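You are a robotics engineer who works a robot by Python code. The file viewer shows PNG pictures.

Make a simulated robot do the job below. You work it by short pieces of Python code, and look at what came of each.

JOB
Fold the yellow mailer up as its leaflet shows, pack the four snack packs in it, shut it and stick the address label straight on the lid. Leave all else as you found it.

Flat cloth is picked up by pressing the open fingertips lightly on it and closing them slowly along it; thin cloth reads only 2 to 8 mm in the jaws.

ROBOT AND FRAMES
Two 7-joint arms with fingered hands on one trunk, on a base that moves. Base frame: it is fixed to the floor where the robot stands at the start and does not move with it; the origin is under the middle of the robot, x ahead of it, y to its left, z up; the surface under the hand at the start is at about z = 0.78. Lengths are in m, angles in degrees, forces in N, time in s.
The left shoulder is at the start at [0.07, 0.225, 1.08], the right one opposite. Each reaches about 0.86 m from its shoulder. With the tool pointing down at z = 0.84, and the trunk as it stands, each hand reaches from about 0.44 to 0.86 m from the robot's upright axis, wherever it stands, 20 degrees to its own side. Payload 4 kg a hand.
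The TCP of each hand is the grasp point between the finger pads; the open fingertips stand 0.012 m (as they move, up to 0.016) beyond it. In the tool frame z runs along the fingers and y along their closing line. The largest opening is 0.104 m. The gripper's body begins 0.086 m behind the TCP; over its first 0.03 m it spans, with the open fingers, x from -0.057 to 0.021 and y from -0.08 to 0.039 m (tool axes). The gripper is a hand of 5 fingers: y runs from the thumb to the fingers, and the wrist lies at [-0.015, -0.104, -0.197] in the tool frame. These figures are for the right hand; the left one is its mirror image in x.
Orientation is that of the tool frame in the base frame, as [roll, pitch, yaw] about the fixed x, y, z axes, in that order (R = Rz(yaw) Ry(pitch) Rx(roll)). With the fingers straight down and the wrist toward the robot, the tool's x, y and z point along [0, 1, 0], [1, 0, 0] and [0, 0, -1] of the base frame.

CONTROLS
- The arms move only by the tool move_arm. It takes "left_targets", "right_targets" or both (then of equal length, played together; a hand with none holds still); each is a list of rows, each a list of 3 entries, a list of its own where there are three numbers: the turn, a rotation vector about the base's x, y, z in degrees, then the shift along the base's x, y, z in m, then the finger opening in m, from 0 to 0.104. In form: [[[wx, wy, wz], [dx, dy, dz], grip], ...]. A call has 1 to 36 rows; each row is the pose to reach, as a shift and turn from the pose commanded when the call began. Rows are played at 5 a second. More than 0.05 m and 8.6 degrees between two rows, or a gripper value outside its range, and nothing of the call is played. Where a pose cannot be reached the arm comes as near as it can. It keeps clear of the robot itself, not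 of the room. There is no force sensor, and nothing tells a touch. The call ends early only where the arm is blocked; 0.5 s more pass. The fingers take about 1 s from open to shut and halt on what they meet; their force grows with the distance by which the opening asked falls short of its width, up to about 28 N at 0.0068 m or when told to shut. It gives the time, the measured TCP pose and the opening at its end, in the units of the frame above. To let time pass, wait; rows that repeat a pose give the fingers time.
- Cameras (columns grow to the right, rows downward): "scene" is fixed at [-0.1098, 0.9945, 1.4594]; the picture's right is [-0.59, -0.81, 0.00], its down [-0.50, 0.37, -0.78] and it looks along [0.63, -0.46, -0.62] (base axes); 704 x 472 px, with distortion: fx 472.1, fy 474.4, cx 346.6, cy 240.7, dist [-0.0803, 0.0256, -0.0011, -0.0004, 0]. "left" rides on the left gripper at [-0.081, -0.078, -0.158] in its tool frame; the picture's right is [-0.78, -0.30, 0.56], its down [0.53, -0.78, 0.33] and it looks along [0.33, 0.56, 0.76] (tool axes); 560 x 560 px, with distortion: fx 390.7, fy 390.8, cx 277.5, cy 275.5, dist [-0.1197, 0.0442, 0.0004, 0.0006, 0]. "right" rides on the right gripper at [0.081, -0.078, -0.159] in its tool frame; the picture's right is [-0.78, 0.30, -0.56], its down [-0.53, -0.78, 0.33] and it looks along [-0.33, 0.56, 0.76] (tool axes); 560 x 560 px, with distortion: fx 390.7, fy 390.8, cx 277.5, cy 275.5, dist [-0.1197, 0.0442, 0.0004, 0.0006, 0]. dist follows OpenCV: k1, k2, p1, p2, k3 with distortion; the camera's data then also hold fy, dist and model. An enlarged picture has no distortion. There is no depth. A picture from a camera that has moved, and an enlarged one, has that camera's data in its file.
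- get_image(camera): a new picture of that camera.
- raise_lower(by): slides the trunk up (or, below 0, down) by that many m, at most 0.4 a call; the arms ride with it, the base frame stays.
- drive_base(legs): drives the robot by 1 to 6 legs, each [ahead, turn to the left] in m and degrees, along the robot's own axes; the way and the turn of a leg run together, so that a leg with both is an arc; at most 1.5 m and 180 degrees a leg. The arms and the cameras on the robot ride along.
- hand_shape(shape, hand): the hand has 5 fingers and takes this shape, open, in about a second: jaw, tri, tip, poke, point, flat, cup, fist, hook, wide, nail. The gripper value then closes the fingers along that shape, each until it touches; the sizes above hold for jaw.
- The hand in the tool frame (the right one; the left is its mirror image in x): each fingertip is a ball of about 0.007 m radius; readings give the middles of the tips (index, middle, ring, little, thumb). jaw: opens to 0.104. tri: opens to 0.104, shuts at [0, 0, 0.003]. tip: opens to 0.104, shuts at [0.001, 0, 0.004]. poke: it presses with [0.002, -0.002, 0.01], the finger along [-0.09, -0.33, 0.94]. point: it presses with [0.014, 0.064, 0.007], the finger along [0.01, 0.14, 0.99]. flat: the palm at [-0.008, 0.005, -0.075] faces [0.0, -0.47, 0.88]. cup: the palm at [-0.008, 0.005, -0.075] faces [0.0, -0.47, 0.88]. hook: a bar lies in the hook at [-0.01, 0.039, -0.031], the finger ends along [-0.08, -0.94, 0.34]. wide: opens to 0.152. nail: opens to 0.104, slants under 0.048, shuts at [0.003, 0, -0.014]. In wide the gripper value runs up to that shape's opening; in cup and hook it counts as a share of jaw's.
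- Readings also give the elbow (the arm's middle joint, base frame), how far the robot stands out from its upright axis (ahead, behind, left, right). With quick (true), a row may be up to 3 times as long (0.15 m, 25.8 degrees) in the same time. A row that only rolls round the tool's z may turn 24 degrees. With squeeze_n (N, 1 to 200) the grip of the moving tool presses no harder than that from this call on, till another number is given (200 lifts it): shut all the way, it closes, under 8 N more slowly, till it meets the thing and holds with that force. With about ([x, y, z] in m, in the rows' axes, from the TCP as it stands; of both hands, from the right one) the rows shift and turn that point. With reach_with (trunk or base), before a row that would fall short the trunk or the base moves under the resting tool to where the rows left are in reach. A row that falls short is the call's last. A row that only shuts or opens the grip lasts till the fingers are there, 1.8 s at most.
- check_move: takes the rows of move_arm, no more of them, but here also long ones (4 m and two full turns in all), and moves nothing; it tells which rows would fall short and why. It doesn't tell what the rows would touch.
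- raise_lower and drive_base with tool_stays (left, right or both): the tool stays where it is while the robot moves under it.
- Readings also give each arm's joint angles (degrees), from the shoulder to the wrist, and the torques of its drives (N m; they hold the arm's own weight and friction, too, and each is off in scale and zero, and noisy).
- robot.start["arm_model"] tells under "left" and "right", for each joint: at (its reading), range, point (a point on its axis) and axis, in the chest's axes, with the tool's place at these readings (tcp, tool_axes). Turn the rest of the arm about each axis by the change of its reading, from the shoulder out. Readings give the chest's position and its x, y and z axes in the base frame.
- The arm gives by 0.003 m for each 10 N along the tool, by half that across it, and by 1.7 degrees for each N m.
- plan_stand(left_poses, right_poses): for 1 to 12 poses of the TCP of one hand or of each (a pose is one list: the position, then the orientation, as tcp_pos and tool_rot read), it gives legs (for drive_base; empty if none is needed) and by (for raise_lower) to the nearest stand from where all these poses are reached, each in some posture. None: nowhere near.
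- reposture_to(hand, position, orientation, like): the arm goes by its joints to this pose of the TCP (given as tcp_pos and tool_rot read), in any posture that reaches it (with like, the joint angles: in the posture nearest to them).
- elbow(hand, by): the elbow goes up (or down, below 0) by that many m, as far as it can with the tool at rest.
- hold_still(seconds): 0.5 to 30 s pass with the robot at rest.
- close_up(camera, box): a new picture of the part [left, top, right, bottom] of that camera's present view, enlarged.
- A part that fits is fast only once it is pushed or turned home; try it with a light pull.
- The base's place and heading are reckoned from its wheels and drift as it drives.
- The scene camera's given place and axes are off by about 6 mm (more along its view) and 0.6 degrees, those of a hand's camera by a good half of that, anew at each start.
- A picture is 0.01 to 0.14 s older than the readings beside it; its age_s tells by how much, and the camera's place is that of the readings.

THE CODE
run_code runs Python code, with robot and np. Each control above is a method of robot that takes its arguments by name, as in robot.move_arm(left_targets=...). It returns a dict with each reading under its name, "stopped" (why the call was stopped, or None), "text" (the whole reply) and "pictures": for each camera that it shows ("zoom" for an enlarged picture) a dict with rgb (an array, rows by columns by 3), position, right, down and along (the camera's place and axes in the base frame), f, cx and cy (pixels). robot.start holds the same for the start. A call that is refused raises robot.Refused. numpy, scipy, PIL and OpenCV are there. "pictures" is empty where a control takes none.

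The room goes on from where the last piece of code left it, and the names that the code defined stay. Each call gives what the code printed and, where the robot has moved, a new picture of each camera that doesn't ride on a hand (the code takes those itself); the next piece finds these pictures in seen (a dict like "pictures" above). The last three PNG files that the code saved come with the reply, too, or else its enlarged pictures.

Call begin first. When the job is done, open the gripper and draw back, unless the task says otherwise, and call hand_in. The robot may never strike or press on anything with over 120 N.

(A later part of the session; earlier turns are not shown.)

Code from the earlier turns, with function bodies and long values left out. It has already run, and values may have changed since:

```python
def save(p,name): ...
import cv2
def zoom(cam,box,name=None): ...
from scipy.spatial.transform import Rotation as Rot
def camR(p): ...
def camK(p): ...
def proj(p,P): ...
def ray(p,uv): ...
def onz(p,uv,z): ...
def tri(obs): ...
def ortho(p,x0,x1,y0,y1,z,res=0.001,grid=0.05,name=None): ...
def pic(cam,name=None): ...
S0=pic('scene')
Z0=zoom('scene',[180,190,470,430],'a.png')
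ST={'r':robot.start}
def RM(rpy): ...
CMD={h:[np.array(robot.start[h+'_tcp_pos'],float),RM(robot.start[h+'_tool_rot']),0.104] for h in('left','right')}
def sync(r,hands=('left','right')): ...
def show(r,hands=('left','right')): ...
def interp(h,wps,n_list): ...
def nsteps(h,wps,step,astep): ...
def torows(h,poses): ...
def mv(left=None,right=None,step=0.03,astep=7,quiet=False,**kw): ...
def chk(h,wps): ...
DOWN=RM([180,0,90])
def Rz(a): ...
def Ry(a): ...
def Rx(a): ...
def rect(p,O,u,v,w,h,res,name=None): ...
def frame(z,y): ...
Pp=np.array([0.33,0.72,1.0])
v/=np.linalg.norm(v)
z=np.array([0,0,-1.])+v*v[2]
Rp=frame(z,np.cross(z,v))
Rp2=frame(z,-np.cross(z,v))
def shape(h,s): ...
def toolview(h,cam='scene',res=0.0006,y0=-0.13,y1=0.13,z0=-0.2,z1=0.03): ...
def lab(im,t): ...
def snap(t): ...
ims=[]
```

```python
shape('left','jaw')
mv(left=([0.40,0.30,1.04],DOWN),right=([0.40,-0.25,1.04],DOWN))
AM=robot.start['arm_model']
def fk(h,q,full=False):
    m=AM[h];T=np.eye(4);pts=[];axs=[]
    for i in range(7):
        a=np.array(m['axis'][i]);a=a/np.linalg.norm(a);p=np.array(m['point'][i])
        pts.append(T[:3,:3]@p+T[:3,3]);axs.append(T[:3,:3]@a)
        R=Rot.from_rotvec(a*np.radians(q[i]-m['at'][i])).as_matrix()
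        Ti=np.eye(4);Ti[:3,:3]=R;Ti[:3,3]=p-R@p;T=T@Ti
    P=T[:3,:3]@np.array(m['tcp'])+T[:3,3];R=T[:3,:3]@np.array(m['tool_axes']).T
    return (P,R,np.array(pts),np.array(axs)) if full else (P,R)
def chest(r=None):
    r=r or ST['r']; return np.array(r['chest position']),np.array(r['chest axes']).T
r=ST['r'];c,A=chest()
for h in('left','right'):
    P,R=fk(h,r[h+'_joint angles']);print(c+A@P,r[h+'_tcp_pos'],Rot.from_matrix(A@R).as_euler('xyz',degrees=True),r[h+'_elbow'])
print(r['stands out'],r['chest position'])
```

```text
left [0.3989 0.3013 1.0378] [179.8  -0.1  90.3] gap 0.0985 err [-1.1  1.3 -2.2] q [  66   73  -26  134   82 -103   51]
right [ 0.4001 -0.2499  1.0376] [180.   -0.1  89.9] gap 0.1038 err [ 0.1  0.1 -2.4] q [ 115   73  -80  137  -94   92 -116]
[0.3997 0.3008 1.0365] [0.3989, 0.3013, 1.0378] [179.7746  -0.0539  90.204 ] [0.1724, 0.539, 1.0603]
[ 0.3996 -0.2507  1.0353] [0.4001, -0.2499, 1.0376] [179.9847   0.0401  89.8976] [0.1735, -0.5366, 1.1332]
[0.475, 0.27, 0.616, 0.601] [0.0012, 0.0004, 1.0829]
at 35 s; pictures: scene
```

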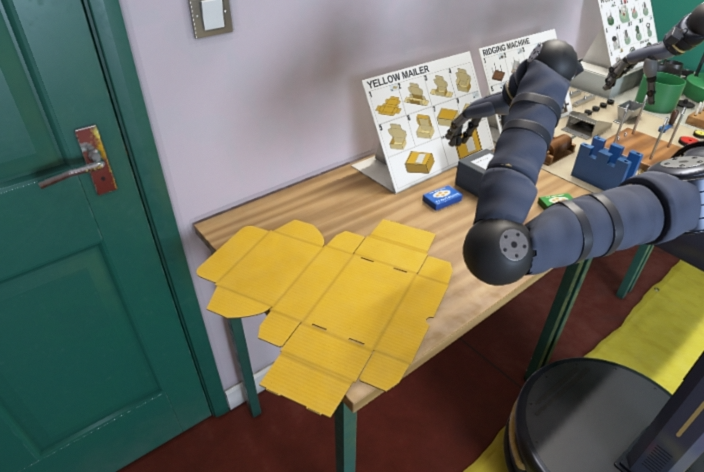

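```python
r=robot.raise_lower(by=0.10); sync(r); show(r)
r=robot.drive_base(legs=[[-0.06,0],[0,90],[0.32,0],[0,-63],[-0.07,0]]); sync(r); show(r); print(r['robot x, y, heading'],r['chest position'])
pic('left','a.png');pic('right','b.png');
```

```text
left [0.3982 0.3    1.1384] [179.8  -0.1  90.4] gap 0.0985 err [0. 0. 0.] q [  68   74  -28  134   83 -103   52]
right [ 0.3995 -0.2491  1.1368] [179.9  -0.1  89.9] gap 0.1038 err [0. 0. 0.] q [ 116   73  -81  136  -93   92 -116]
left [0.0992 0.7367 1.1404] [179.7   0.1 116.1] gap 0.0985 err [0. 0. 0.] q [  68   74  -28  134   83 -102   51]
right [0.3435 0.2413 1.138 ] [179.8   0.1 116.2] gap 0.1038 err [0. 0. 0.] q [ 116   73  -80  136  -93   92 -116]
[-0.1208, 0.2909, 26.2] [-0.1254, 0.2903, 1.1816]
at 47 s; pictures: scene, a.png, b.png
```

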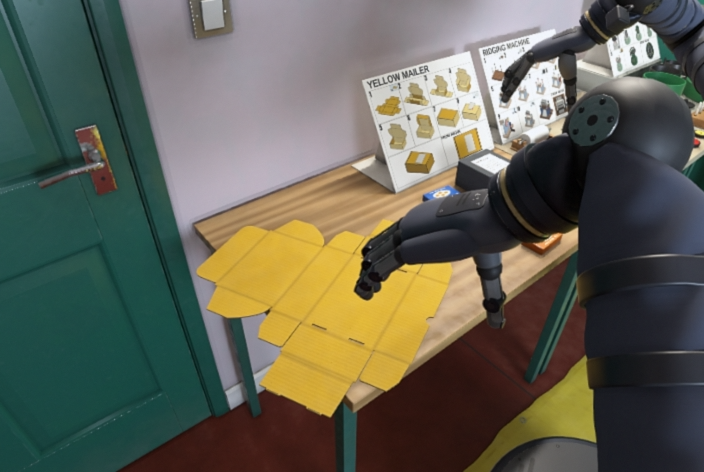

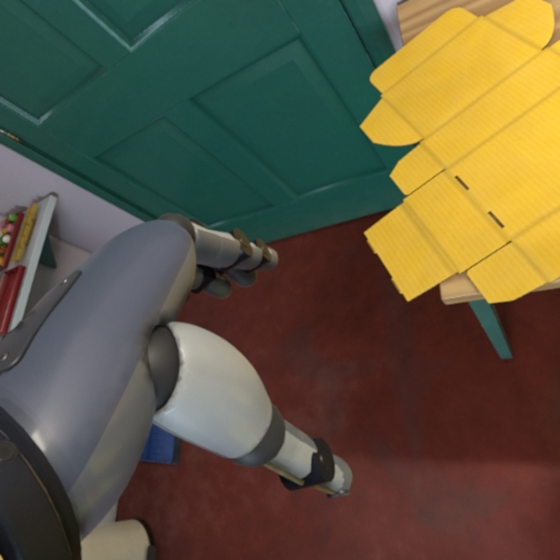

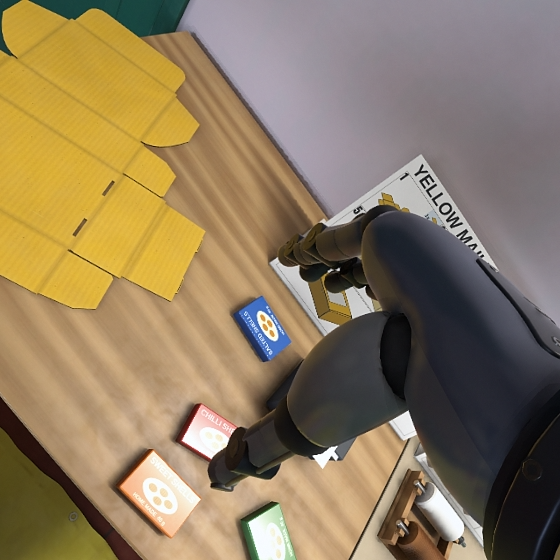

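```python
HD=26.5
def RH(yaw=0,pitch=0,roll=0):
    # tool down, turned in the robot's own axes: pitch>0 tips the fingers forward, roll>0 tips them to the left
    return Rz(HD+yaw)*Ry(-pitch)*Rx(roll)*DOWN
MOUNT={}
for h in('left','right'):
    p=pic(h);r=ST['r'];R=RM(r[h+'_tool_rot']).as_matrix()
    MOUNT[h]=(R.T@(p['position']-r[h+'_tcp_pos']),R.T@camR(p).T,p)
    print(MOUNT[h][0],MOUNT[h][1].T)
def lookpose(h,T,R,dist,px=None):
    o,Rc,p=MOUNT[h]; px=px or ((385,190) if h=='left' else (175,190))
    d=Rc@np.array([(px[0]-277.5)/390.7,(px[1]-275.5)/390.7,1]);d/=np.linalg.norm(d)
    return np.array(T)-R.apply(o+d*dist)
def slots(p,guess):
    out=[]
    g=cv2.cvtColor(np.ascontiguousarray(p['rgb']),cv2.COLOR_RGB2GRAY).astype(float)
    return g
C0=np.array([0.42,0.572,0.782])
CAL=[]
plans={'right':[(0,0,0,0.40),(-30,0,0,0.36),(25,-10,0,0.42),(0,25,0,0.45),(40,15,0,0.42)],
       'left':[(0,0,0,0.40),(30,0,0,0.36),(-25,-10,0,0.42),(0,25,0,0.45),(-40,15,0,0.42)]}
for h in plans:
    for a in plans[h]:
        R=RH(*a[:3]);P=lookpose(h,C0,R,a[3]);print(h,a,P); 
        r=robot.check_move(**{h+'_targets':torows(h,[(P,R,0.1)])});print('   ',r['text'].split('\n')[0][:200])
```

```text
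[-0.0827 -0.0792 -0.157 ] [[-0.7764 -0.2972  0.5557]
 [ 0.5356 -0.7759  0.3333]
 [ 0.3321  0.5565  0.7616]]
[ 0.0825 -0.0772 -0.1602] [[-0.7756  0.2968 -0.557 ]
 [-0.5359 -0.776   0.3326]
 [-0.3335  0.5565  0.761 ]]
right (0, 0, 0, 0.4) [0.3041 0.4274 0.9376]
    every row is in reach
right (-30, 0, 0, 0.36) [0.2718 0.5027 0.906 ]
    every row is in reach
right (25, -10, 0, 0.42) [0.3885 0.4079 0.9821]
    every row is in reach
right (0, 25, 0, 0.45) [0.2192 0.3858 0.8747]
    right hand would fall short: row 1 (row 1: joint 4 at its end (1 is at the shoulder); short by 0.28 m and 22.0 degrees; the last pose is in reach with the trunk moved by 0.05 m; with reach_with the ro
right (40, 15, 0, 0.42) [0.4038 0.3405 0.9008]
    every row is in reach
left (0, 0, 0, 0.4) [0.2365 0.5724 0.9426]
    every row is in reach
left (30, 0, 0, 0.36) [0.2743 0.5009 0.9108]
    every row is in reach
left (-25, -10, 0, 0.42) [0.275  0.6504 0.9864]
    every row is in reach
left (0, 25, 0, 0.45) [0.1499 0.5291 0.8814]
    left hand would fall short: row 1 (row 1: joint 4 at its end (1 is at the shoulder); short by 0.282 m and 21.0 degrees; the last pose is in reach with the trunk moved by 0.05 m; with reach_with the ro
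left (-40, 15, 0, 0.42) [0.2293 0.7023 0.9069]
    every row is in reach
at 47 s; pictures: scene
```

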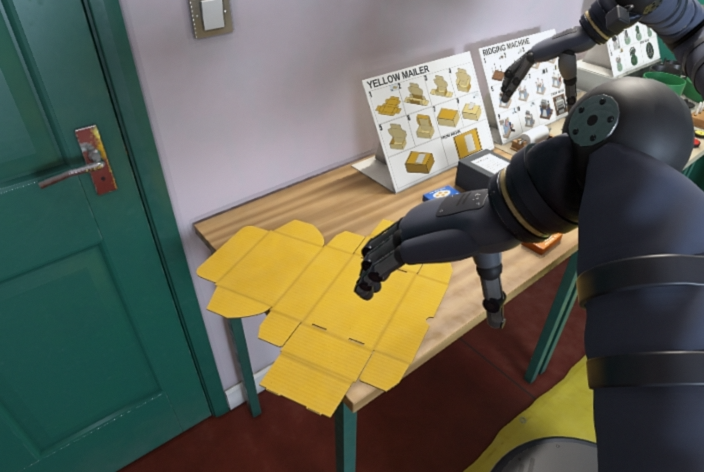

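```python
HOME={'left':(np.array([0.17,0.74,1.06]),RH(10)),'right':(np.array([0.40,0.24,1.06]),RH(-10))}
plans={'right':[(0,0,0,0.40),(-30,0,0,0.36),(25,-10,0,0.42),(40,15,0,0.44),(10,-25,0,0.36)],
       'left':[(0,0,0,0.40),(30,0,0,0.36),(-25,-10,0,0.42),(-40,15,0,0.44),(-10,-25,0,0.36)]}
SL0=np.array([[0.399,0.686,.782],[0.330,0.651,.782],[0.499,0.493,.782],[0.43,0.458,.782]])+[0.008,0,0]
def zoom_at(h,P,m=30,name=None):
    full=pic(h);uv=proj(full,P);H,W=full['rgb'].shape[:2]
    return zoom(h,[max(0,uv[:,0].min()-m),max(0,uv[:,1].min()-m),min(W,uv[:,0].max()+m),min(H,uv[:,1].max()+m)],name)
for h in('right','left'):
    for a in plans[h]:
        R=RH(*a[:3]);P=lookpose(h,C0,R,a[3]); r=mv(**{h:(P,R)})
        CAL.append((h,zoom_at(h,SL0),dict(r)))
    mv(**{h:HOME[h]})
save(np.vstack([np.hstack([cv2.resize(c[1]['rgb'],(280,280)) for c in CAL[i:i+5]]) for i in(0,5)]),'a.png')
```

```text
right [0.3067 0.4297 0.9397] [-179.8    0.3  116.7] gap 0.1038 err [2.6 2.3 2.1] q [  91   33 -100  129 -132   88  -80]
right [0.2733 0.5041 0.9084] [-179.8    0.    86.5] gap 0.1038 err [1.5 1.4 2.4] q [  87    7 -102  109 -124  105  -49]
right [0.3894 0.4094 0.9824] [-170.1   -0.1  141.3] gap 0.1038 err [0.9 1.5 0.3] q [  98   44  -98  112 -105   66 -133]
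right [0.3983 0.3302 0.9142] [165.1   0.2 156.7] gap 0.1038 err [1.1 4.2 1.3] q [  82   73 -102  124 -128   26 -150]
right [0.4053 0.4658 0.9561] [-154.6    0.   126.5] gap 0.1038 err [1.4 3.  1. ] q [  96   26  -98   87  -94   77 -128]
right [0.3995 0.2443 1.062 ] [-180.     0.1  106.4] gap 0.1038 err [-0.5  4.3  2. ] q [ 112   73  -97  134 -111   84 -108]
left [0.238  0.5711 0.9425] [-179.8   -0.1  116.4] gap 0.0985 err [ 1.5 -1.3 -0.1] q [  60   35  -67  131   36 -104   77]
left [0.276  0.5007 0.9107] [-180.     0.   146.4] gap 0.0985 err [ 1.7 -0.2 -0.1] q [  75   13  -89  113   44 -115  121]
left [0.2761 0.6504 0.985 ] [-170.2    0.2   91.4] gap 0.0985 err [ 1.1 -0.  -1.4] q [ 86  48 -83 112  72 -74  40]
left [0.2146 0.7058 0.9179] [165.    0.1  76.4] gap 0.0985 err [ 0.7 -0.2 -1.2] q [ 68  77 -85 123  64 -28  16]
left [0.3268 0.6302 0.9565] [-154.5    0.   106.4] gap 0.0985 err [-0.7 -0.2 -1.3] q [ 86  30 -84  88  78 -86  48]
left [0.1709 0.7422 1.0576] [-180.     0.   126.4] gap 0.0985 err [ 0.9  2.2 -2.4] q [ 92  71 -77 132  66 -88  69]
at 72 s; pictures: scene, a.png
```

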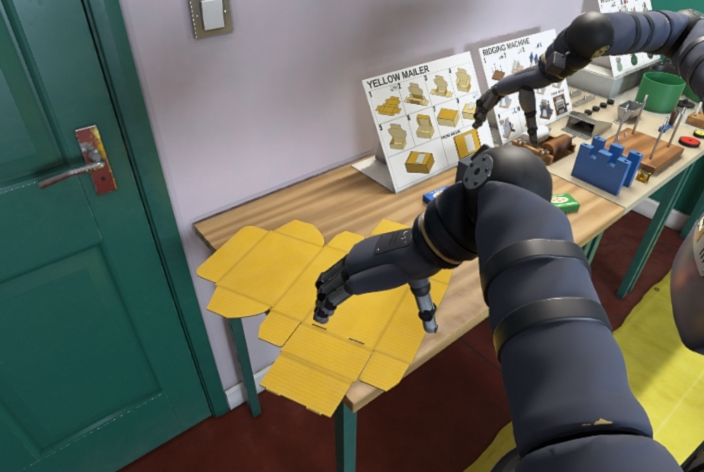

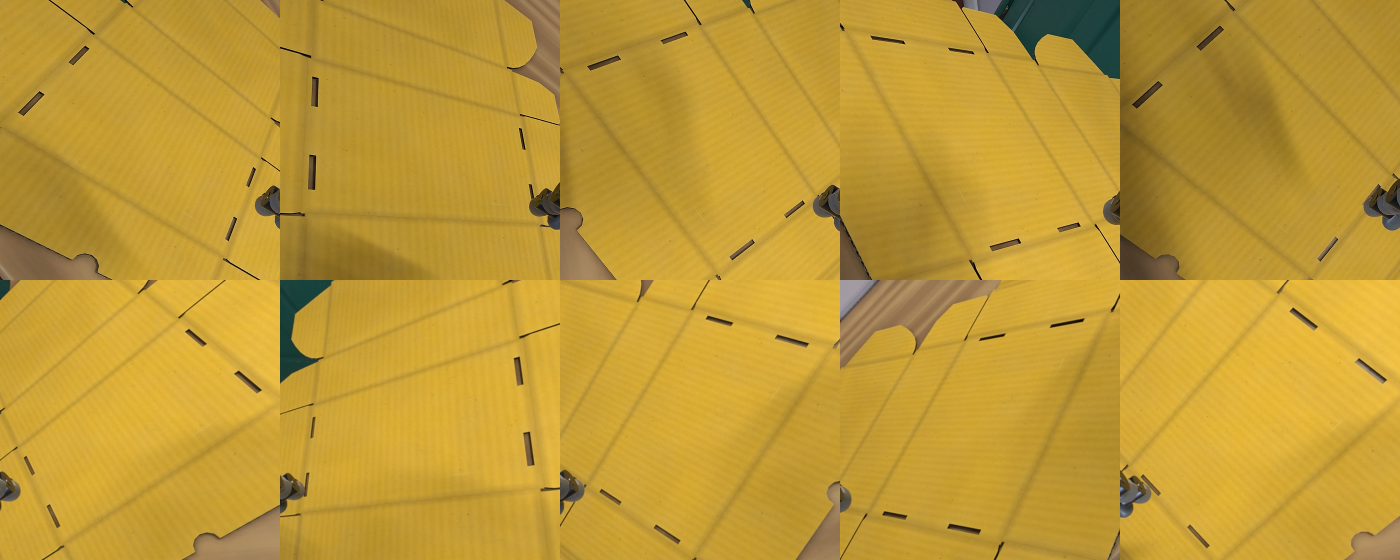

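```python
CMD['right'][0]=CMD['right'][0]+[0.0011,0.0026,0.0015]; CMD['left'][0]=CMD['left'][0]+[0.0008,0,-0.001]
from scipy.optimize import least_squares
def yellowmask(rgb):
    hsv=cv2.cvtColor(np.ascontiguousarray(rgb),cv2.COLOR_RGB2HSV)
    return (hsv[...,0]>17)&(hsv[...,0]<32)&(hsv[...,1]>150)&(hsv[...,2]>90)
def findslots(p,P):
    m=(~yellowmask(p['rgb'])).astype(np.uint8)
    n,l,st,ce=cv2.connectedComponentsWithStats(m)
    out=[]
    for uv in proj(p,P):
        c=[(np.linalg.norm(ce[i]-uv),i) for i in range(1,n) if 80<st[i,4]<1200]
        d,i=min(c); out.append(ce[i] if d<25 else None)
    return out
OBS=[]
for k,(h,p,r) in enumerate(CAL):
    o=findslots(p,SL0)
    for j,uv in enumerate(o):
        if uv is None or (k,j) in [(1,3),(4,2),(6,1),(9,0)]: continue
        OBS.append((k,j,uv)); 
    print(k,h,[None if uv is None else np.round(onz(p,uv,0.782)[0,:2],4).tolist() for uv in o])
def fixcam(p,x):
    R=camR(p); q=dict(p); q['position']=p['position']+R.T@x[:3]; R2=Rot.from_rotvec(x[3:]).as_matrix()@R
    q['right'],q['down'],q['along']=R2; return q
def res(x):
    X=x[12:24].reshape(4,3);out=[]
    for k,j,uv in OBS:
        h,p,_=CAL[k]; q=fixcam(p,x[:6] if h=='left' else x[6:12]); q['position']=q['position']+x[24+6*k:27+6*k]
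        q=fixcam(q,np.r_[0,0,0,x[27+6*k:30+6*k]])
        out+=list((proj(q,X[j])-uv)/1.0)
    out+=list(x[[0,1,2,6,7,8]]/0.003)+list(x[[3,4,5,9,10,11]]/0.005)+list((X[:,2]-X[:,2].mean())/0.0003)
    e=x[24:].reshape(-1,6); out+=list(e[:,:3].ravel()/0.001)+list(e[:,3:].ravel()/0.002)
    return np.array(out)
s=least_squares(res,np.r_[np.zeros(12),SL0.ravel(),np.zeros(60)],x_scale=0.001)
print(s.cost,len(OBS)); print(s.x[:12].reshape(2,6)); SL=s.x[12:24].reshape(4,3); print(SL); print(s.x[24:].reshape(-1,6))
print(np.sqrt(np.diag(np.linalg.inv(s.jac.T@s.jac)))[:24])
```

```text
0 right [[0.4028, 0.6874], [0.3343, 0.6502], [0.5077, 0.4964], [0.4389, 0.4589]]
1 right [[0.4021, 0.6868], [0.3341, 0.6497], [0.5056, 0.4974], None]
2 right [[0.401, 0.6852], [0.3326, 0.648], [0.5049, 0.4942], [0.4363, 0.4569]]
3 right [[0.4003, 0.6844], [0.3322, 0.6476], [0.5044, 0.4949], [0.4353, 0.4572]]
4 right [[0.4009, 0.6863], [0.3324, 0.6491], None, [0.4364, 0.4577]]
5 left [[0.4023, 0.6862], [0.3321, 0.6486], [0.5031, 0.4938], [0.4342, 0.4573]]
6 left [[0.4009, 0.6836], None, [0.5021, 0.4919], [0.4337, 0.4554]]
7 left [[0.3995, 0.6856], [0.3308, 0.6488], [0.5019, 0.4943], [0.433, 0.458]]
8 left [[0.3989, 0.6865], [0.3304, 0.6499], [0.5023, 0.496], [0.4335, 0.4594]]
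9 left [None, [0.3312, 0.6479], [0.5023, 0.4934], [0.4336, 0.4571]]
8.736202143525706 36
[[-0.0017 -0.0034 -0.0005  0.0032 -0.0029  0.0012]
 [ 0.0008  0.001  -0.0004  0.0014 -0.0006 -0.0044]]
[[0.4027 0.6855 0.7819]
 [0.3338 0.6485 0.7818]
 [0.5058 0.4938 0.7819]
 [0.4369 0.4568 0.7818]]
[[-0.0006 -0.0003 -0.0006  0.0012  0.0009 -0.0002]
 [-0.0006 -0.0003  0.0008  0.0005 -0.0008 -0.0006]
 [ 0.      0.0006 -0.0002 -0.0009  0.0001  0.0001]
 [ 0.0002 -0.      0.0003 -0.0004 -0.0001  0.0002]
 [ 0.0003  0.0002 -0.0005 -0.0003 -0.0002 -0.0003]
 [-0.0003 -0.0003 -0.0004  0.0011 -0.001   0.0007]
 [ 0.0001 -0.0002  0.0001  0.0003 -0.0004  0.0006]
 [ 0.0004  0.0001  0.0002 -0.0004  0.0006  0.0002]
 [ 0.0003 -0.0002  0.0001 -0.0002 -0.     -0.0013]
 [ 0.0002  0.0002  0.0004 -0.0002  0.0004 -0.0001]]
[0.0016 0.0016 0.002  0.0032 0.0031 0.0031 0.0016 0.0016 0.002  0.0032 0.003  0.0031 0.0011 0.0012 0.0016 0.001  0.0011 0.0015 0.0012 0.0011 0.0016
 0.001  0.0011 0.0015]
at 72 s; pictures: none, as the robot has not moved
```

```python
FIX={'left':s.x[:6].copy(),'right':s.x[6:12].copy(),'scene':np.zeros(6)}
def pic(cam,name=None):
    p=fixcam(robot.get_image(camera=cam)['pictures'][cam],FIX[cam])
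    if name: save(p,name)
    return p
def zoom(cam,box,name=None):
    p=fixcam(robot.close_up(camera=cam,box=[int(b) for b in box])['pictures']['zoom'],FIX[cam])
    if name: save(p,name)
    return p
BOX={'c':SL.mean(0),'a':28.27}
def Bx(u,v,z=0,box=None):
    b=box or BOX; a=np.radians(b['a']); return b['c']+np.array([u*np.sin(a)+v*np.cos(a),-u*np.cos(a)+v*np.sin(a),z])
def toB(P,box=None):
    b=box or BOX; a=np.radians(b['a']); d=np.array(P)-b['c']
    return np.stack([d[...,0]*np.sin(a)-d[...,1]*np.cos(a),d[...,0]*np.cos(a)+d[...,1]*np.sin(a),d[...,2]],-1)
def orthoB(p,u0,u1,v0,v1,z=0,res=0.0005,grid=0.02,name=None):
    U=Bx(1,0)-Bx(0,0);V=Bx(0,1)-Bx(0,0)
    im=rect(p,Bx(u0,v1,z),U,-V,u1-u0,v1-v0,res); ov=im.copy()
    for u in np.arange(np.ceil(u0/grid)*grid,u1,grid):
        c=int(round((u-u0)/res)); cv2.line(ov,(c,0),(c,9999),(0,0,255),1)
        for o in(im,ov): cv2.putText(o,'%d'%round(u*1000),(c+1,10),0,0.33,(255,255,255),1)
    for v in np.arange(np.ceil(v0/grid)*grid,v1,grid):
        c=int(round((v1-v)/res)); cv2.line(ov,(0,c),(9999,c),(0,0,255),1)
        for o in(im,ov): cv2.putText(o,'%d'%round(v*1000),(1,c-1),0,0.33,(255,255,255),1)
    im=cv2.addWeighted(im,0.8,ov,0.2,0)
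    if name: save(im,name)
    return im
R=RH(0,0);mv(right=(lookpose('right',Bx(0.05,0.07),R,0.52,(170,170)),R))
RA=zoom('right',[0,0,350,350],'b.png')
orthoB(RA,-0.28,0.28,-0.17,0.38,name='a.png');
```

```text
right [0.3175 0.3595 1.0226] [-179.7    0.3  116.3] gap 0.1038 err [-1.7 -2.5  1. ] q [ 105   48  -97  138 -117   86  -88]
at 74 s; pictures: scene, b.png, a.png
```

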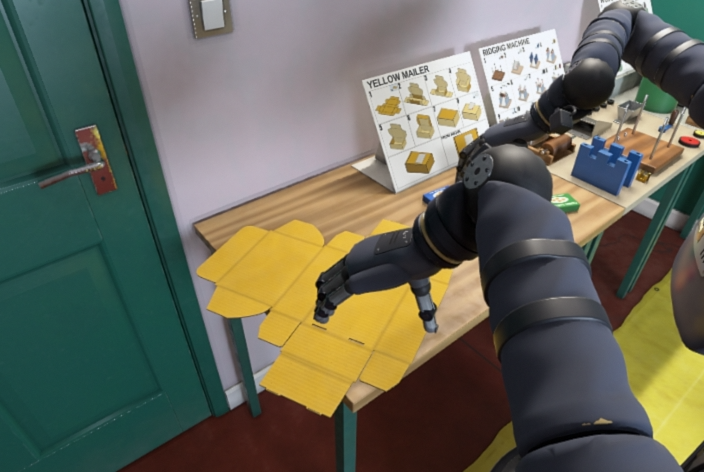

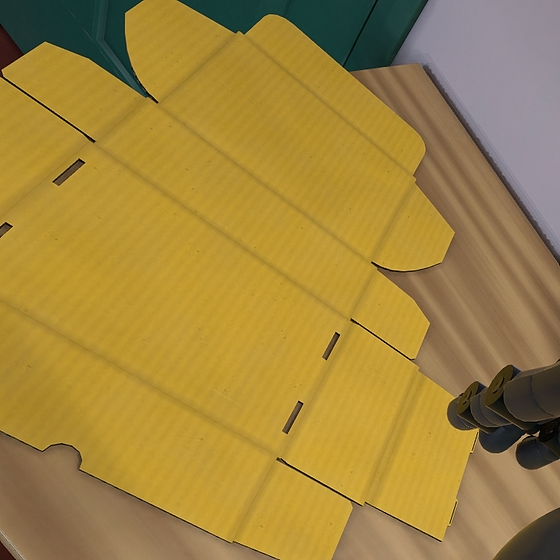

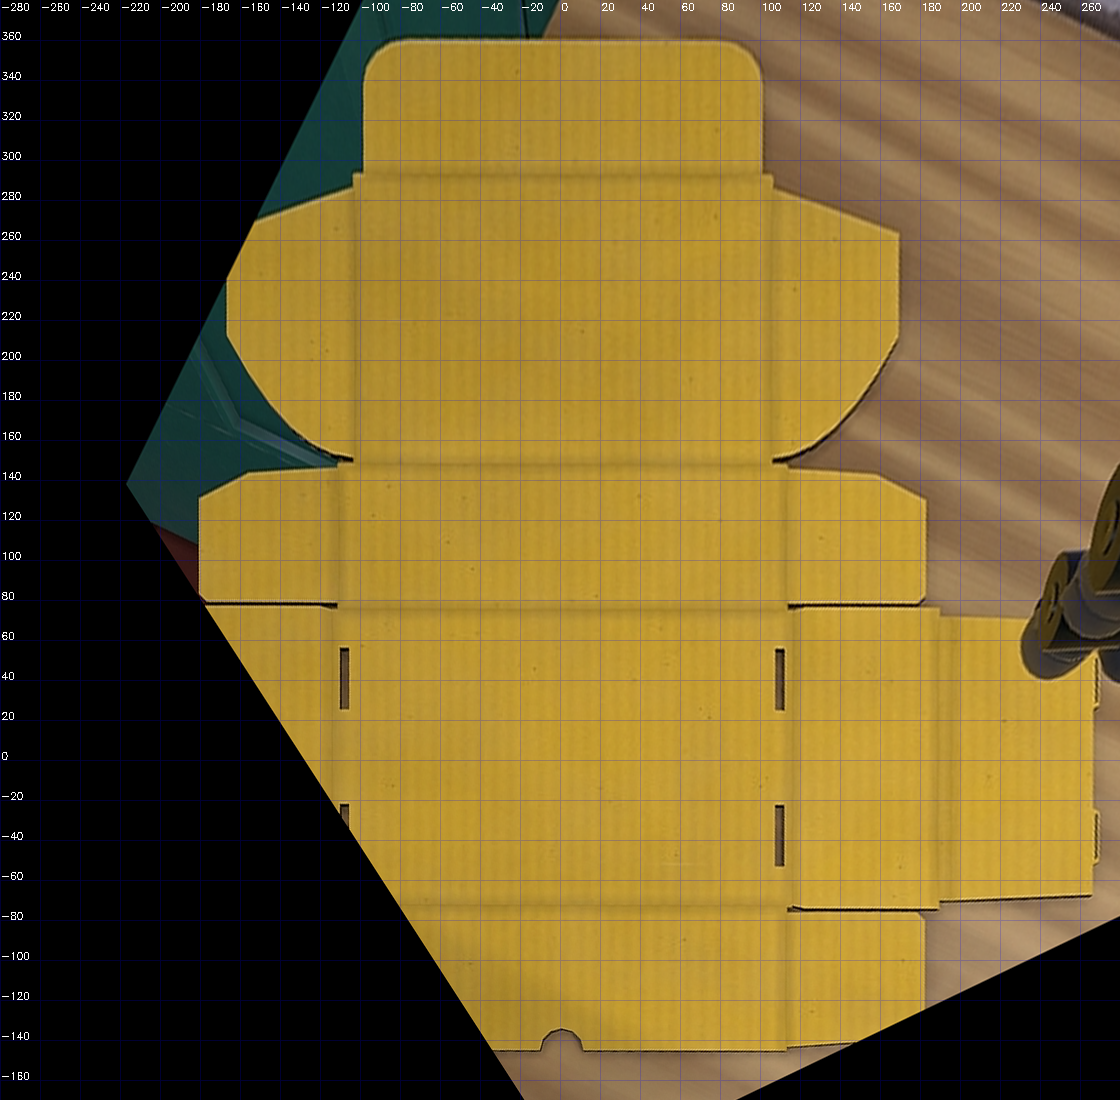

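```python
HU,HV,HW=0.1155,0.0745,0.072
def Hinge(p,ax,a):
    R=Rot.from_rotvec(np.array(ax,float)*np.radians(a)).as_matrix();T=np.eye(4);T[:3,:3]=R;T[:3,3]=np.array(p)-R@np.array(p);return T
ANG=dict(F=0,B=0,lid=0,tuck=0,dL=0,dR=0,eFL=0,eFR=0,eBL=0,eBR=0,sL=0,sR=0,pL=0,pR=0,iL=0,iR=0)
def frames(a):
    zz=-0.0008;T={'base':np.eye(4)}
    T['F']=Hinge([0,-HV,zz],[-1,0,0],a['F']);T['B']=Hinge([0,HV,zz],[1,0,0],a['B'])
    T['lid']=T['B']@Hinge([0,0.1465,zz],[1,0,0],a['lid']);T['tuck']=T['lid']@Hinge([0,0.291,zz],[1,0,0],a['tuck'])
    for s,n in((-1,'L'),(1,'R')):
        ax=[0,-s,0]
        T['d'+n]=T['lid']@Hinge([s*0.1045,0,zz],ax,a['d'+n])
        T['eF'+n]=T['F']@Hinge([s*0.1125,0,zz],ax,a['eF'+n]);T['eB'+n]=T['B']@Hinge([s*0.1125,0,zz],ax,a['eB'+n])
        T['s'+n]=Hinge([s*HU,0,zz],ax,a['s'+n]);T['p'+n]=T['s'+n]@Hinge([s*0.1885,0,zz],ax,a['p'+n]);T['i'+n]=T['p'+n]@Hinge([s*0.195,0,zz],ax,a['i'+n])
    return T
POLY={'base':[(-HU,-HV),(HU,-HV),(HU,HV),(-HU,HV)],
 'F':[(-.1125,-HV),(-.1125,-.1465),(-.0105,-.1465),(-.007,-.139),(0,-.136),(.007,-.139),(.0105,-.1465),(.1125,-.1465),(.1125,-HV)],
 'B':[(-.1125,HV),(.1125,HV),(.1125,.1465),(-.1125,.1465)],
 'lid':[(-.1045,.1465),(.1045,.1465),(.1045,.291),(-.1045,.291)],
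 'tuck':[(-.0995,.291),(.0995,.291),(.0995,.34),(.094,.353),(.08,.359),(-.08,.359),(-.094,.353),(-.0995,.34)]}
for s_,n in((-1,'L'),(1,'R')):
    m=lambda L,t=1:[(s_*a,t*b) for a,b in L]
    POLY['d'+n]=m([(.1045,.150),(.118,.153),(.134,.164),(.152,.185),(.168,.211),(.168,.262),(.1045,.2845)])
    e=[(.1125,.0775),(.1785,.0775),(.1815,.0805),(.1815,.129),(.157,.1418),(.1125,.1445)]
    POLY['eB'+n]=m(e);POLY['eF'+n]=m(e,-1)
    POLY['s'+n]=m([(HU,-.0752),(.1885,-.0752),(.1885,.0752),(HU,.0752)])
    POLY['p'+n]=m([(.1885,-.071),(.195,-.071),(.195,.071),(.1885,.071)])
    POLY['i'+n]=m([(.195,-.071),(.265,-.0685),(.265,.0685),(.195,.071)])
SLOTS=[[(su*.1088+a,sv*.0391+b) for a,b in((-.0022,-.015),(.0022,-.015),(.0022,.015),(-.0022,.015))] for su in(-1,1) for sv in(1,-1)]
def W(panel,u,v,n=0,a=None,box=None):
    x=frames(a or ANG)[panel]@np.array([u,v,n,1]); return Bx(*x[:3],box=box)
def model(a=None,box=None):
    T=frames(a or ANG);out={}
    for k,P in list(POLY.items())+[('slot%d'%i,s) for i,s in enumerate(SLOTS)]:
        X=np.c_[np.array(P),np.zeros(len(P)),np.ones(len(P))]@T.get(k,T['base']).T
        out[k]=np.array([Bx(*x[:3],box=box) for x in X])
    return out
def overlay(p,name=None,a=None,box=None,only=None,scale=1.5):
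    im=cv2.resize(np.ascontiguousarray(p['rgb']),None,fx=scale,fy=scale,interpolation=cv2.INTER_CUBIC)
    for k,P in model(a,box).items():
        if only and k not in only: continue
        Q=np.vstack([np.linspace(P[i],P[(i+1)%len(P)],5) for i in range(len(P))])
        uv=(proj(p,Q)+0.5)*scale-0.5
        if np.isfinite(uv).all() and np.abs(uv).max()<5000: cv2.polylines(im,[np.round(uv*16).astype(np.int32)],True,(255,0,60),1,cv2.LINE_AA,4)
    if name: save(im,name)
    return im
# scene camera from the start picture of the flat blank
pts=[((-.1088,.0391),(341.5,266.3)),((-.1088,-.0391),(414.5,295)),((.1088,.0391),(435,135.5)),((.1088,-.0391),(499.5,156)),
     ((-.168,.262),(121,232)),((.168,.262),(296,58.5)),((.265,.0685),(466,57.5)),((.265,-.0685),(569.5,85)),((-.265,-.0685),(364,444)),((-.265,.0685),(223.5,380.5)),((-.1815,.129),(222,287))]
def res(x):
    q=fixcam(Z0,x); return np.r_[np.concatenate([proj(q,Bx(*a))-b for a,b in pts])/0.8,x[:3]/0.01,x[3:]/0.012]
s2=least_squares(res,np.zeros(6),x_scale=0.001); print(s2.x,np.round(s2.fun,1)); FIX['scene']=s2.x.copy()
overlay(fixcam(Z0,s2.x),'a.png',scale=2);
```

```text
[ 0.0141 -0.0016 -0.0013 -0.0014  0.0185  0.0059] [ 0.5  0.7  0.1 -0.   0.5  0.2  0.3 -0.  -0.2  0.7 -1.3 -0.7 -0.4 -0.8  0.3  1.1 -0.2 -0.1  0.3 -1.4 -0.2  0.4  1.4 -0.2 -0.1 -0.1  1.5  0.5]
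at 74 s; pictures: a.png
```

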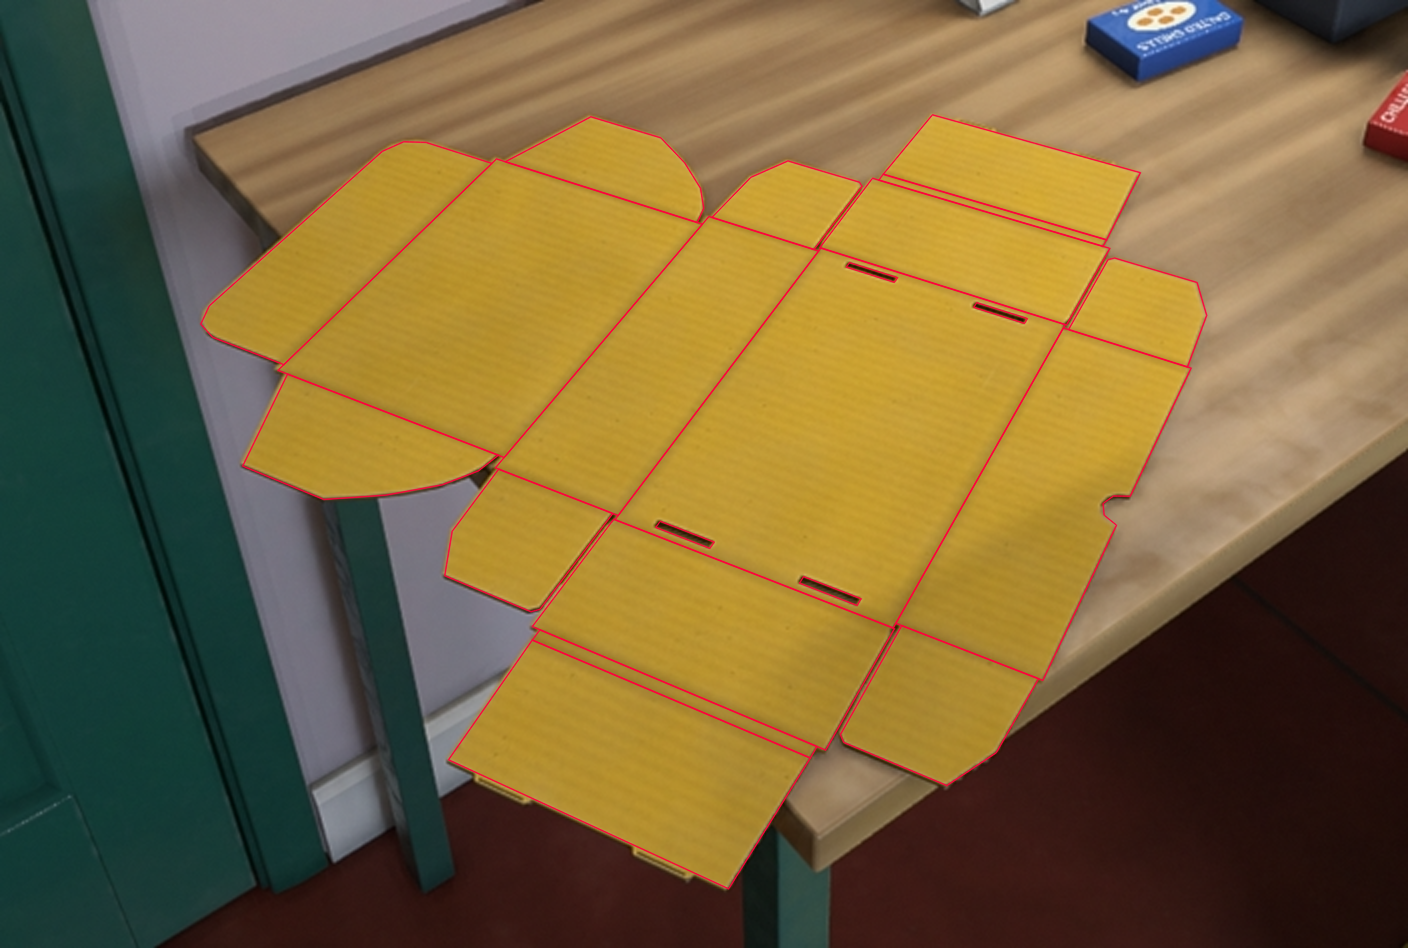

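```python
Z0f=fixcam(Z0,FIX['scene'])
TC=onz(Z0f,[[409,416.5],[93,66],[703,212]],0.7805); print(TC, toB(TC))
def RB(yaw=0,pitch=0,roll=0,box=None):
    return Rz((box or BOX)['a']+yaw)*Ry(-pitch)*Rx(roll)*DOWN
def at(P,R,tip): return np.array(P)-R.apply(tip)
def ik(h,P,R,q0,dz=0,iters=200):
    c,A=chest(); c=c+[0,0,dz]; Pt=A.T@(np.array(P)-c); Rt=A.T@R.as_matrix(); rg=np.array(AM[h]['range'])
    def f(q):
        p,r=fk(h,q); return np.r_[(p-Pt)*1000,np.degrees(Rot.from_matrix(r@Rt.T).as_rotvec())*3,(q-q0)*0.01]
    s=least_squares(f,np.clip(q0,rg[:,0]+2.1,rg[:,1]-2.1),bounds=(rg[:,0]+2,rg[:,1]-2)); return s.x,np.linalg.norm(s.fun[:6])
def chk(h,wps,n=230):
    wps=[wps] if isinstance(wps,tuple) else wps
    wps=[tuple(x)+(None,)*(3-len(x)) for x in wps]
    r=robot.check_move(**{h+'_targets':torows(h,interp(h,wps,[1]*len(wps)))}); print(h,r['text'].split('\n')[0][:n]); return r
chk('right',[(Bx(0.02,0.01,0.1),RB(70)),(Bx(0.02,0.01,0.01),RB(70))])
chk('right',[(Bx(0.02,0.01,0.1),RB(90)),(Bx(0.02,0.01,0.01),RB(90))])
TIPF={'left':np.array([0.009,0.0997,-0.0133]),'right':np.array([-0.009,0.0997,-0.0133])}
for yaw in(-20,-35,-50):
    R=RB(yaw,35); chk('left',[(at(Bx(-0.1,-0.22,0.1),R,TIPF['left']),R),(at(Bx(-0.1,-0.2,-0.02),R,TIPF['left']),R),(at(Bx(-0.08,-0.05,0.05),R,TIPF['left']),R)])
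```

```text
[[0.2337 0.7272 0.7805]
 [0.8652 0.7619 0.7805]
 [0.2499 0.3413 0.7805]] [[-0.2256 -0.09   -0.0014]
 [ 0.0429  0.4826 -0.0014]
 [ 0.1219 -0.2585 -0.0014]]
right right hand would fall short: row 1, 2 (row 1: joint 7 at its end (1 is at the shoulder); short by 0.063 m and 17.0 degrees; another posture of the arm reaches the last pose; with reach_with the robot looks for a place from which t
right right hand would fall short: row 1, 2 (row 1: joint 7 at its end (1 is at the shoulder); short by 0.103 m and 35.0 degrees; another posture of the arm reaches the last pose; with reach_with the robot looks for a place from which t
left left hand would fall short: row 1, 2, 3 (row 1: joint 4 at its end (1 is at the shoulder); short by 0.261 m and 36.0 degrees; another posture of the arm reaches the last pose; with reach_with the robot looks for a place from which
left left hand would fall short: row 1, 2, 3 (row 1: joint 4 at its end (1 is at the shoulder); short by 0.246 m and 43.0 degrees; another posture of the arm reaches the last pose; with reach_with the robot looks for a place from which
left left hand would fall short: row 1, 2 (row 1: joint 4 at its end (1 is at the shoulder); short by 0.228 m and 50.0 degrees; another posture of the arm reaches the last pose; with reach_with the robot looks for a place from which th
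at 74 s; pictures: scene
```

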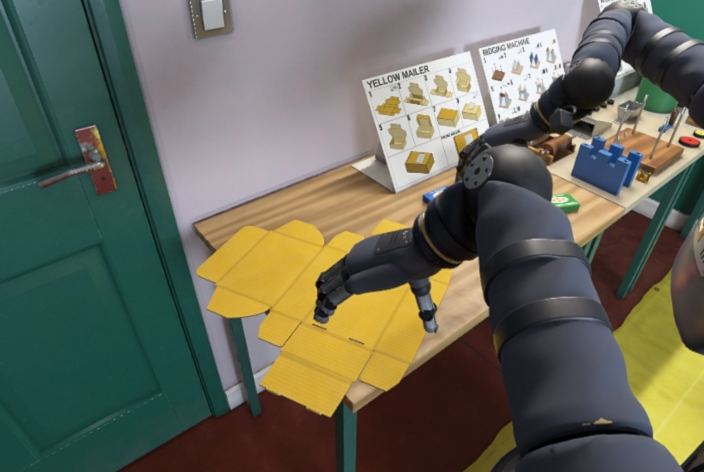

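```python
def trunk(by):
    r=robot.raise_lower(by=by); ST['r']=r
    if r.get('stopped'): print(r['text'][:300]); sync(r)
    else:
        for h in CMD: CMD[h][0]=CMD[h][0]+[0,0,by]
    print('chest',r['chest position']); return r
def rpy(R): return [float(x) for x in R.as_euler('xyz',degrees=True)]
def repost(h,P,R,like=None):
    kw={} if like is None else {'like':[float(x) for x in like]}
    r=robot.reposture_to(hand=h,position=[float(x) for x in P],orientation=rpy(R),**kw); ST['r']=r
    if r.get('stopped'): print(r['text'][:400]); sync(r,[h])
    else: CMD[h][0]=np.array(P,float);CMD[h][1]=R
    show(r,[h]); return r
trunk(0.06)
mv(right=([0.42,0.33,1.10],RH(20)))
repost('right',[0.42,0.36,1.10],RH(30),like=[100,55,-95,120,75,-66,47])
shape('left','nail'); mv(left=(None,None,0.045),quiet=True)
mv(left=([0.26,0.74,1.05],Rp2))
print(ST['r']['left_fingertips'])
save(toolview('left',res=0.00018,y0=-0.08,y1=0.08,z0=-0.06,z1=0.02),'a.png')
zoom('left',[170,200,400,430+100],'b.png');
```

```text
chest [-0.1228, 0.2921, 1.2395]
right [0.4197 0.3289 1.1009] [-180.     0.   136.7] gap 0.1038 err [-0.3 -1.1  0.9] q [ 106   63  -98  122 -105   63 -137]
right [0.4197 0.3589 1.1014] [179.9  -0.1 146.3] gap 0.1038 err [-0.3 -1.1  1.4] q [100  59 -91 117  80 -62  32]
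left [0.26   0.7407 1.0488] [-179.6  -41.9  148.1] gap 0.0446 err [ 0.   0.7 -1.2] q [ 103   23 -113   92   67 -113   81]
[[-0.0014, 0.0294, -0.0139], [0.0091, -0.0041, -0.0473], [0.025, -0.0067, -0.0544], [0.0373, -0.0074, -0.0607], [-0.0006, -0.0301, -0.0153]]
at 86 s; pictures: scene, a.png, b.png
```

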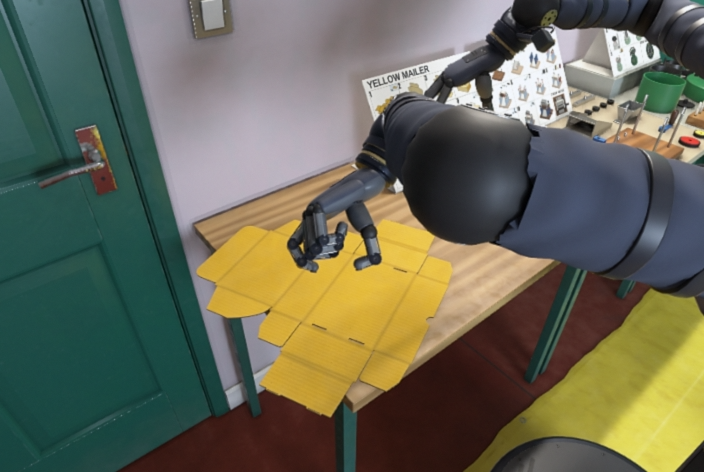

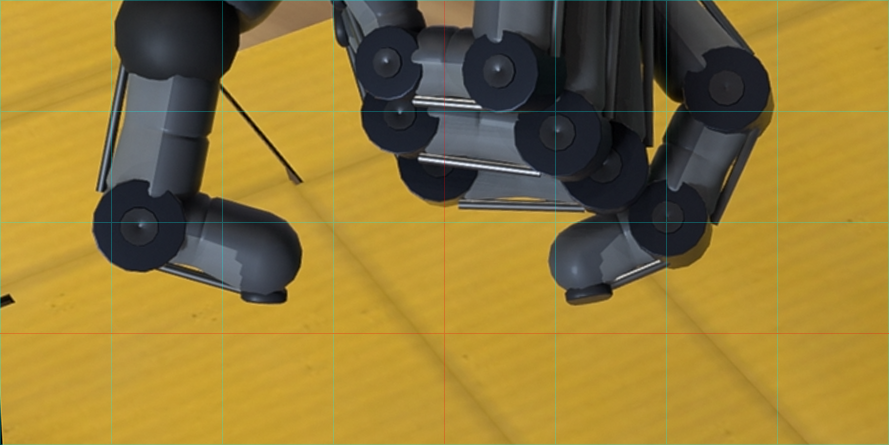

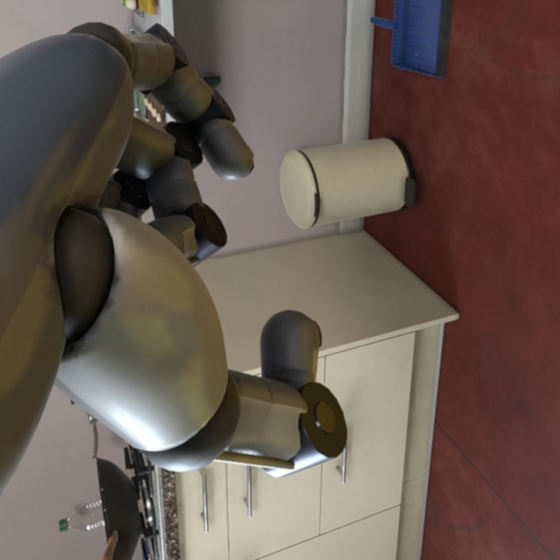

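```python
shape('left','flat')
mv(left=([0.16,0.78,1.0],RH(-10,5)))
def jac(h,r=None):
    r=r or ST['r'];c,A=chest(r);P,R,pts,axs=fk(h,r[h+'_joint angles'],True)
    return np.array([np.r_[A@np.cross(a,P-p),A@a] for p,a in zip(pts,axs)])
def force(h,t0,r=None):
    r=r or ST['r']; J=jac(h,r); d=np.array(r[h+'_joint torques'])-t0
    return -np.linalg.lstsq(J[:,:3],d,rcond=None)[0]
def tips(h,r=None):
    r=r or ST['r']; return np.array(r[h+'_tcp_pos'])+RM(r[h+'_tool_rot']).apply(r[h+'_fingertips'])
R=RB(65)
mv(right=[(Bx(0.0,0.02,0.12),R),(Bx(0.0,0.02,0.03),R)])
mv(right=(Bx(0,0.02,0.017),R),step=0.005); t0=np.array(ST['r']['right_joint torques'])
for z in(0.015,0.013,0.012,0.011,0.010,0.009,0.008):
    r=mv(right=(Bx(0,0.02,z),R),quiet=True); F=force('right',t0)
    print(z,round(r['right_tcp_pos'][2]-BOX['c'][2],4),np.round(F,1),np.round((tips('right')[:,2]-BOX['c'][2])*1000,1),r['right_finger_gap'])
    if F[2]>9: break
```

```text
left [0.1606 0.7814 0.9978] [175.1  -0.2 106.3] gap 0.0958 err [ 0.6  1.4 -2.2] q [ 105   84 -116  128   53  -48   49]
right [0.4368 0.5802 0.8089] [-180.    -0.3 -176.9] gap 0.1038 err [-0.6 -0.4 -3. ] q [ 66  12 -89  51  97 -41 -39]
right [0.4382 0.5808 0.7979] [-180.    -0.3 -176.9] gap 0.1038 err [ 0.8  0.2 -1. ] q [ 65  10 -88  48  98 -40 -41]
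0.015 0.0149 [-0.7 -3.2  3. ] [12.9 10.9 14.7 34.3 13.4] 0.1038
0.013 0.012 [-1.  -1.7  3.1] [10.1  8.1 11.9 31.5 10.4] 0.1039
0.012 0.0134 [-0.3 -1.7  4.2] [11.5  9.7 13.5 33.1 11.7] 0.1034
0.011 0.0133 [ 0.5 -0.4  3.9] [11.5  9.7 13.6 33.1 11.5] 0.1034
0.01 0.0131 [-1.5 -3.   7.2] [11.3  9.5 13.4 32.9 11.3] 0.1035
0.009 0.013 [-0.6 -2.3  7.5] [11.6  9.8 13.7 33.2 10.8] 0.104
0.008 0.0128 [-1.7 -4.3 10.7] [11.6  9.8 13.7 33.2 10.4] 0.104
at 97 s; pictures: scene
```

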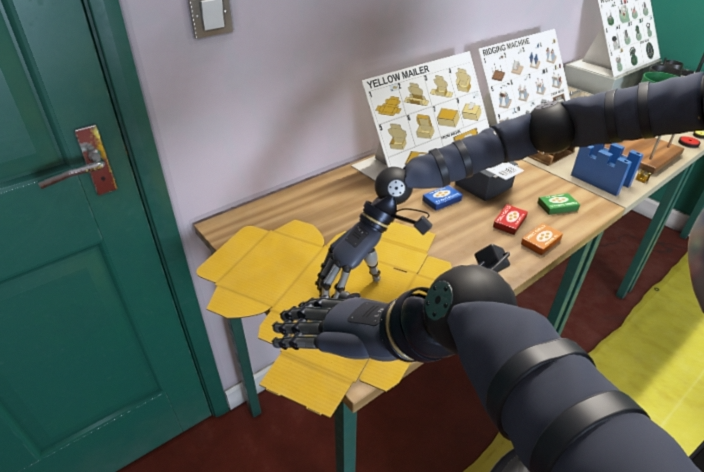

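```python
def drag(h,newbox,step=0.015,astep=3):
    global BOX
    P,R,g=CMD[h]; loc=toB(P); da=newbox['a']-BOX['a']
    mv(**{h:(Bx(*loc,box=newbox),Rz(da)*R)},step=step,astep=astep); BOX=newbox
mv(right=(Bx(0,0.02,0.0095),R),quiet=True)
drag('right',{'c':np.array([0.343,0.605,0.7825]),'a':3.0})
mv(left=([0.10,0.80,1.0],RH(0,5)))
p=pic('right');overlay(p,'a.png')
overlay(zoom('scene',[180,190,500,440]),'b.png');
```

```text
right [0.3637 0.6061 0.7936] [179.4   0.1 158.1] gap 0.1038 err [0.7 0.1 1.6] q [  69   11 -103   72   49  -36   41]
left [0.0992 0.8015 0.9998] [174.9  -0.1 116.1] gap 0.0958 err [-0.8  1.5 -0.2] q [ 105   96 -114  135   50  -54   52]
at 101 s; pictures: scene, a.png, b.png
```

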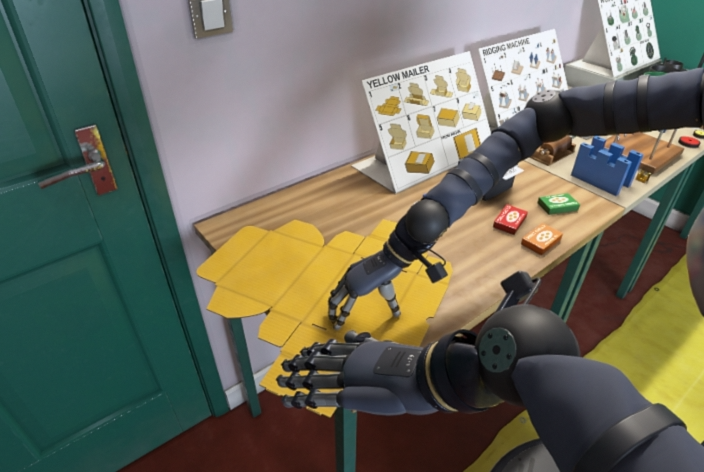

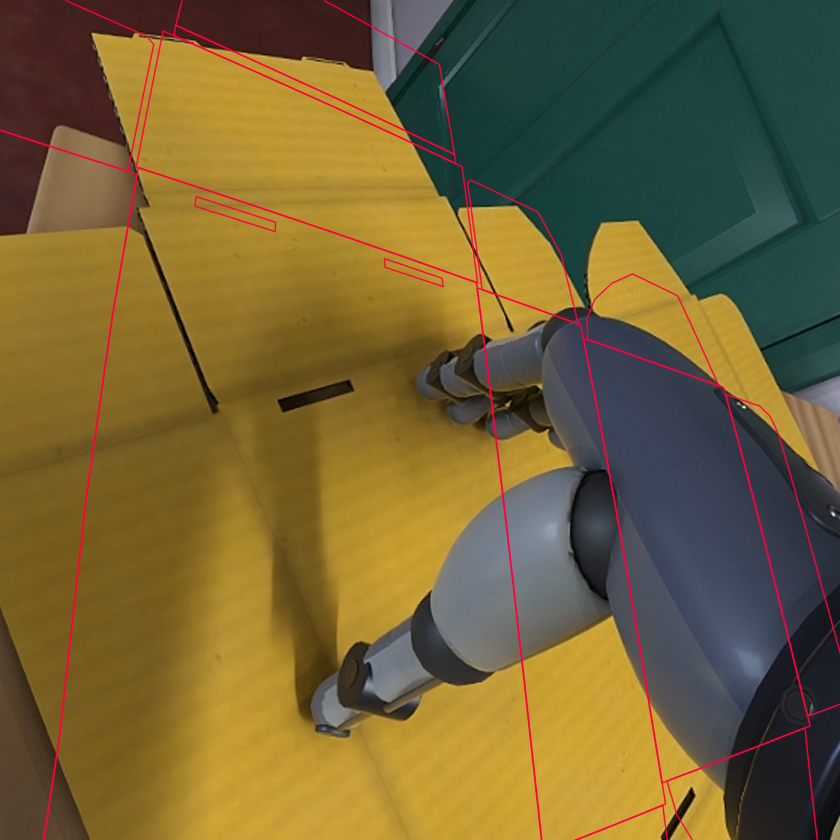

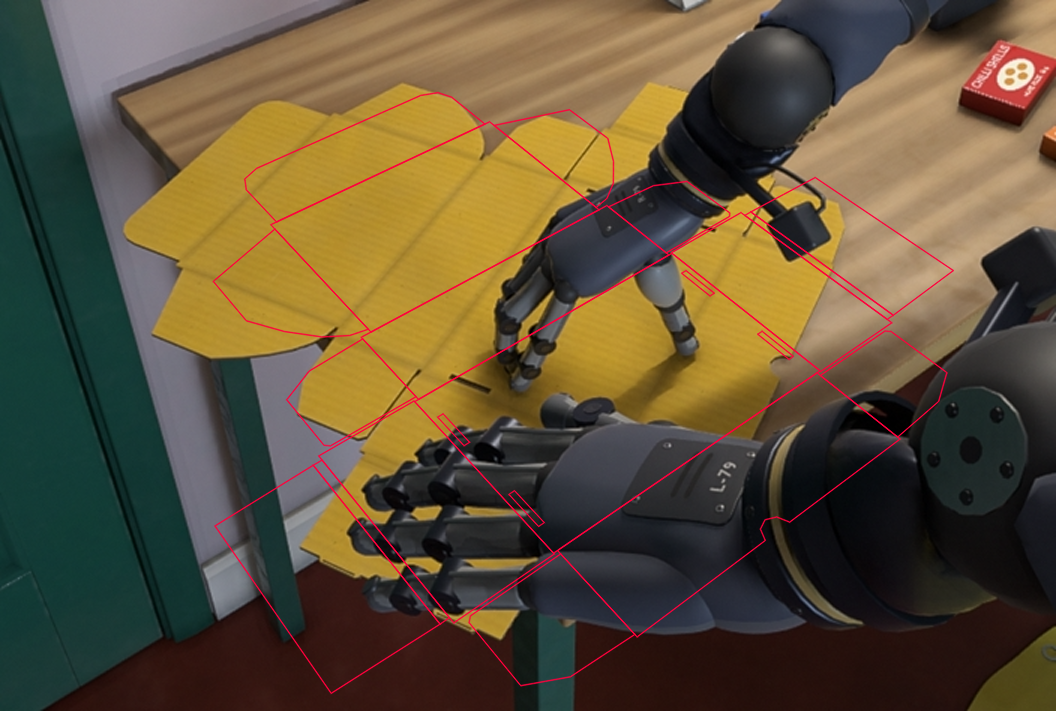

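```python
BOX={'c':SL.mean(0),'a':28.27}
overlay(zoom('scene',[300,260,420,350]),'a.png',scale=1)
zoom('right',[190,430,270,510],'b.png');zoom('right',[260,220,380,340],'c.png')
print(toB(tips('right')))
```

```text
[[-0.0988  0.0067  0.0111]
 [-0.0861  0.0178  0.0098]
 [-0.0733  0.0301  0.0132]
 [-0.0601  0.0375  0.0327]
 [-0.0192 -0.0782  0.0103]]
at 101 s; pictures: a.png, b.png, c.png
```

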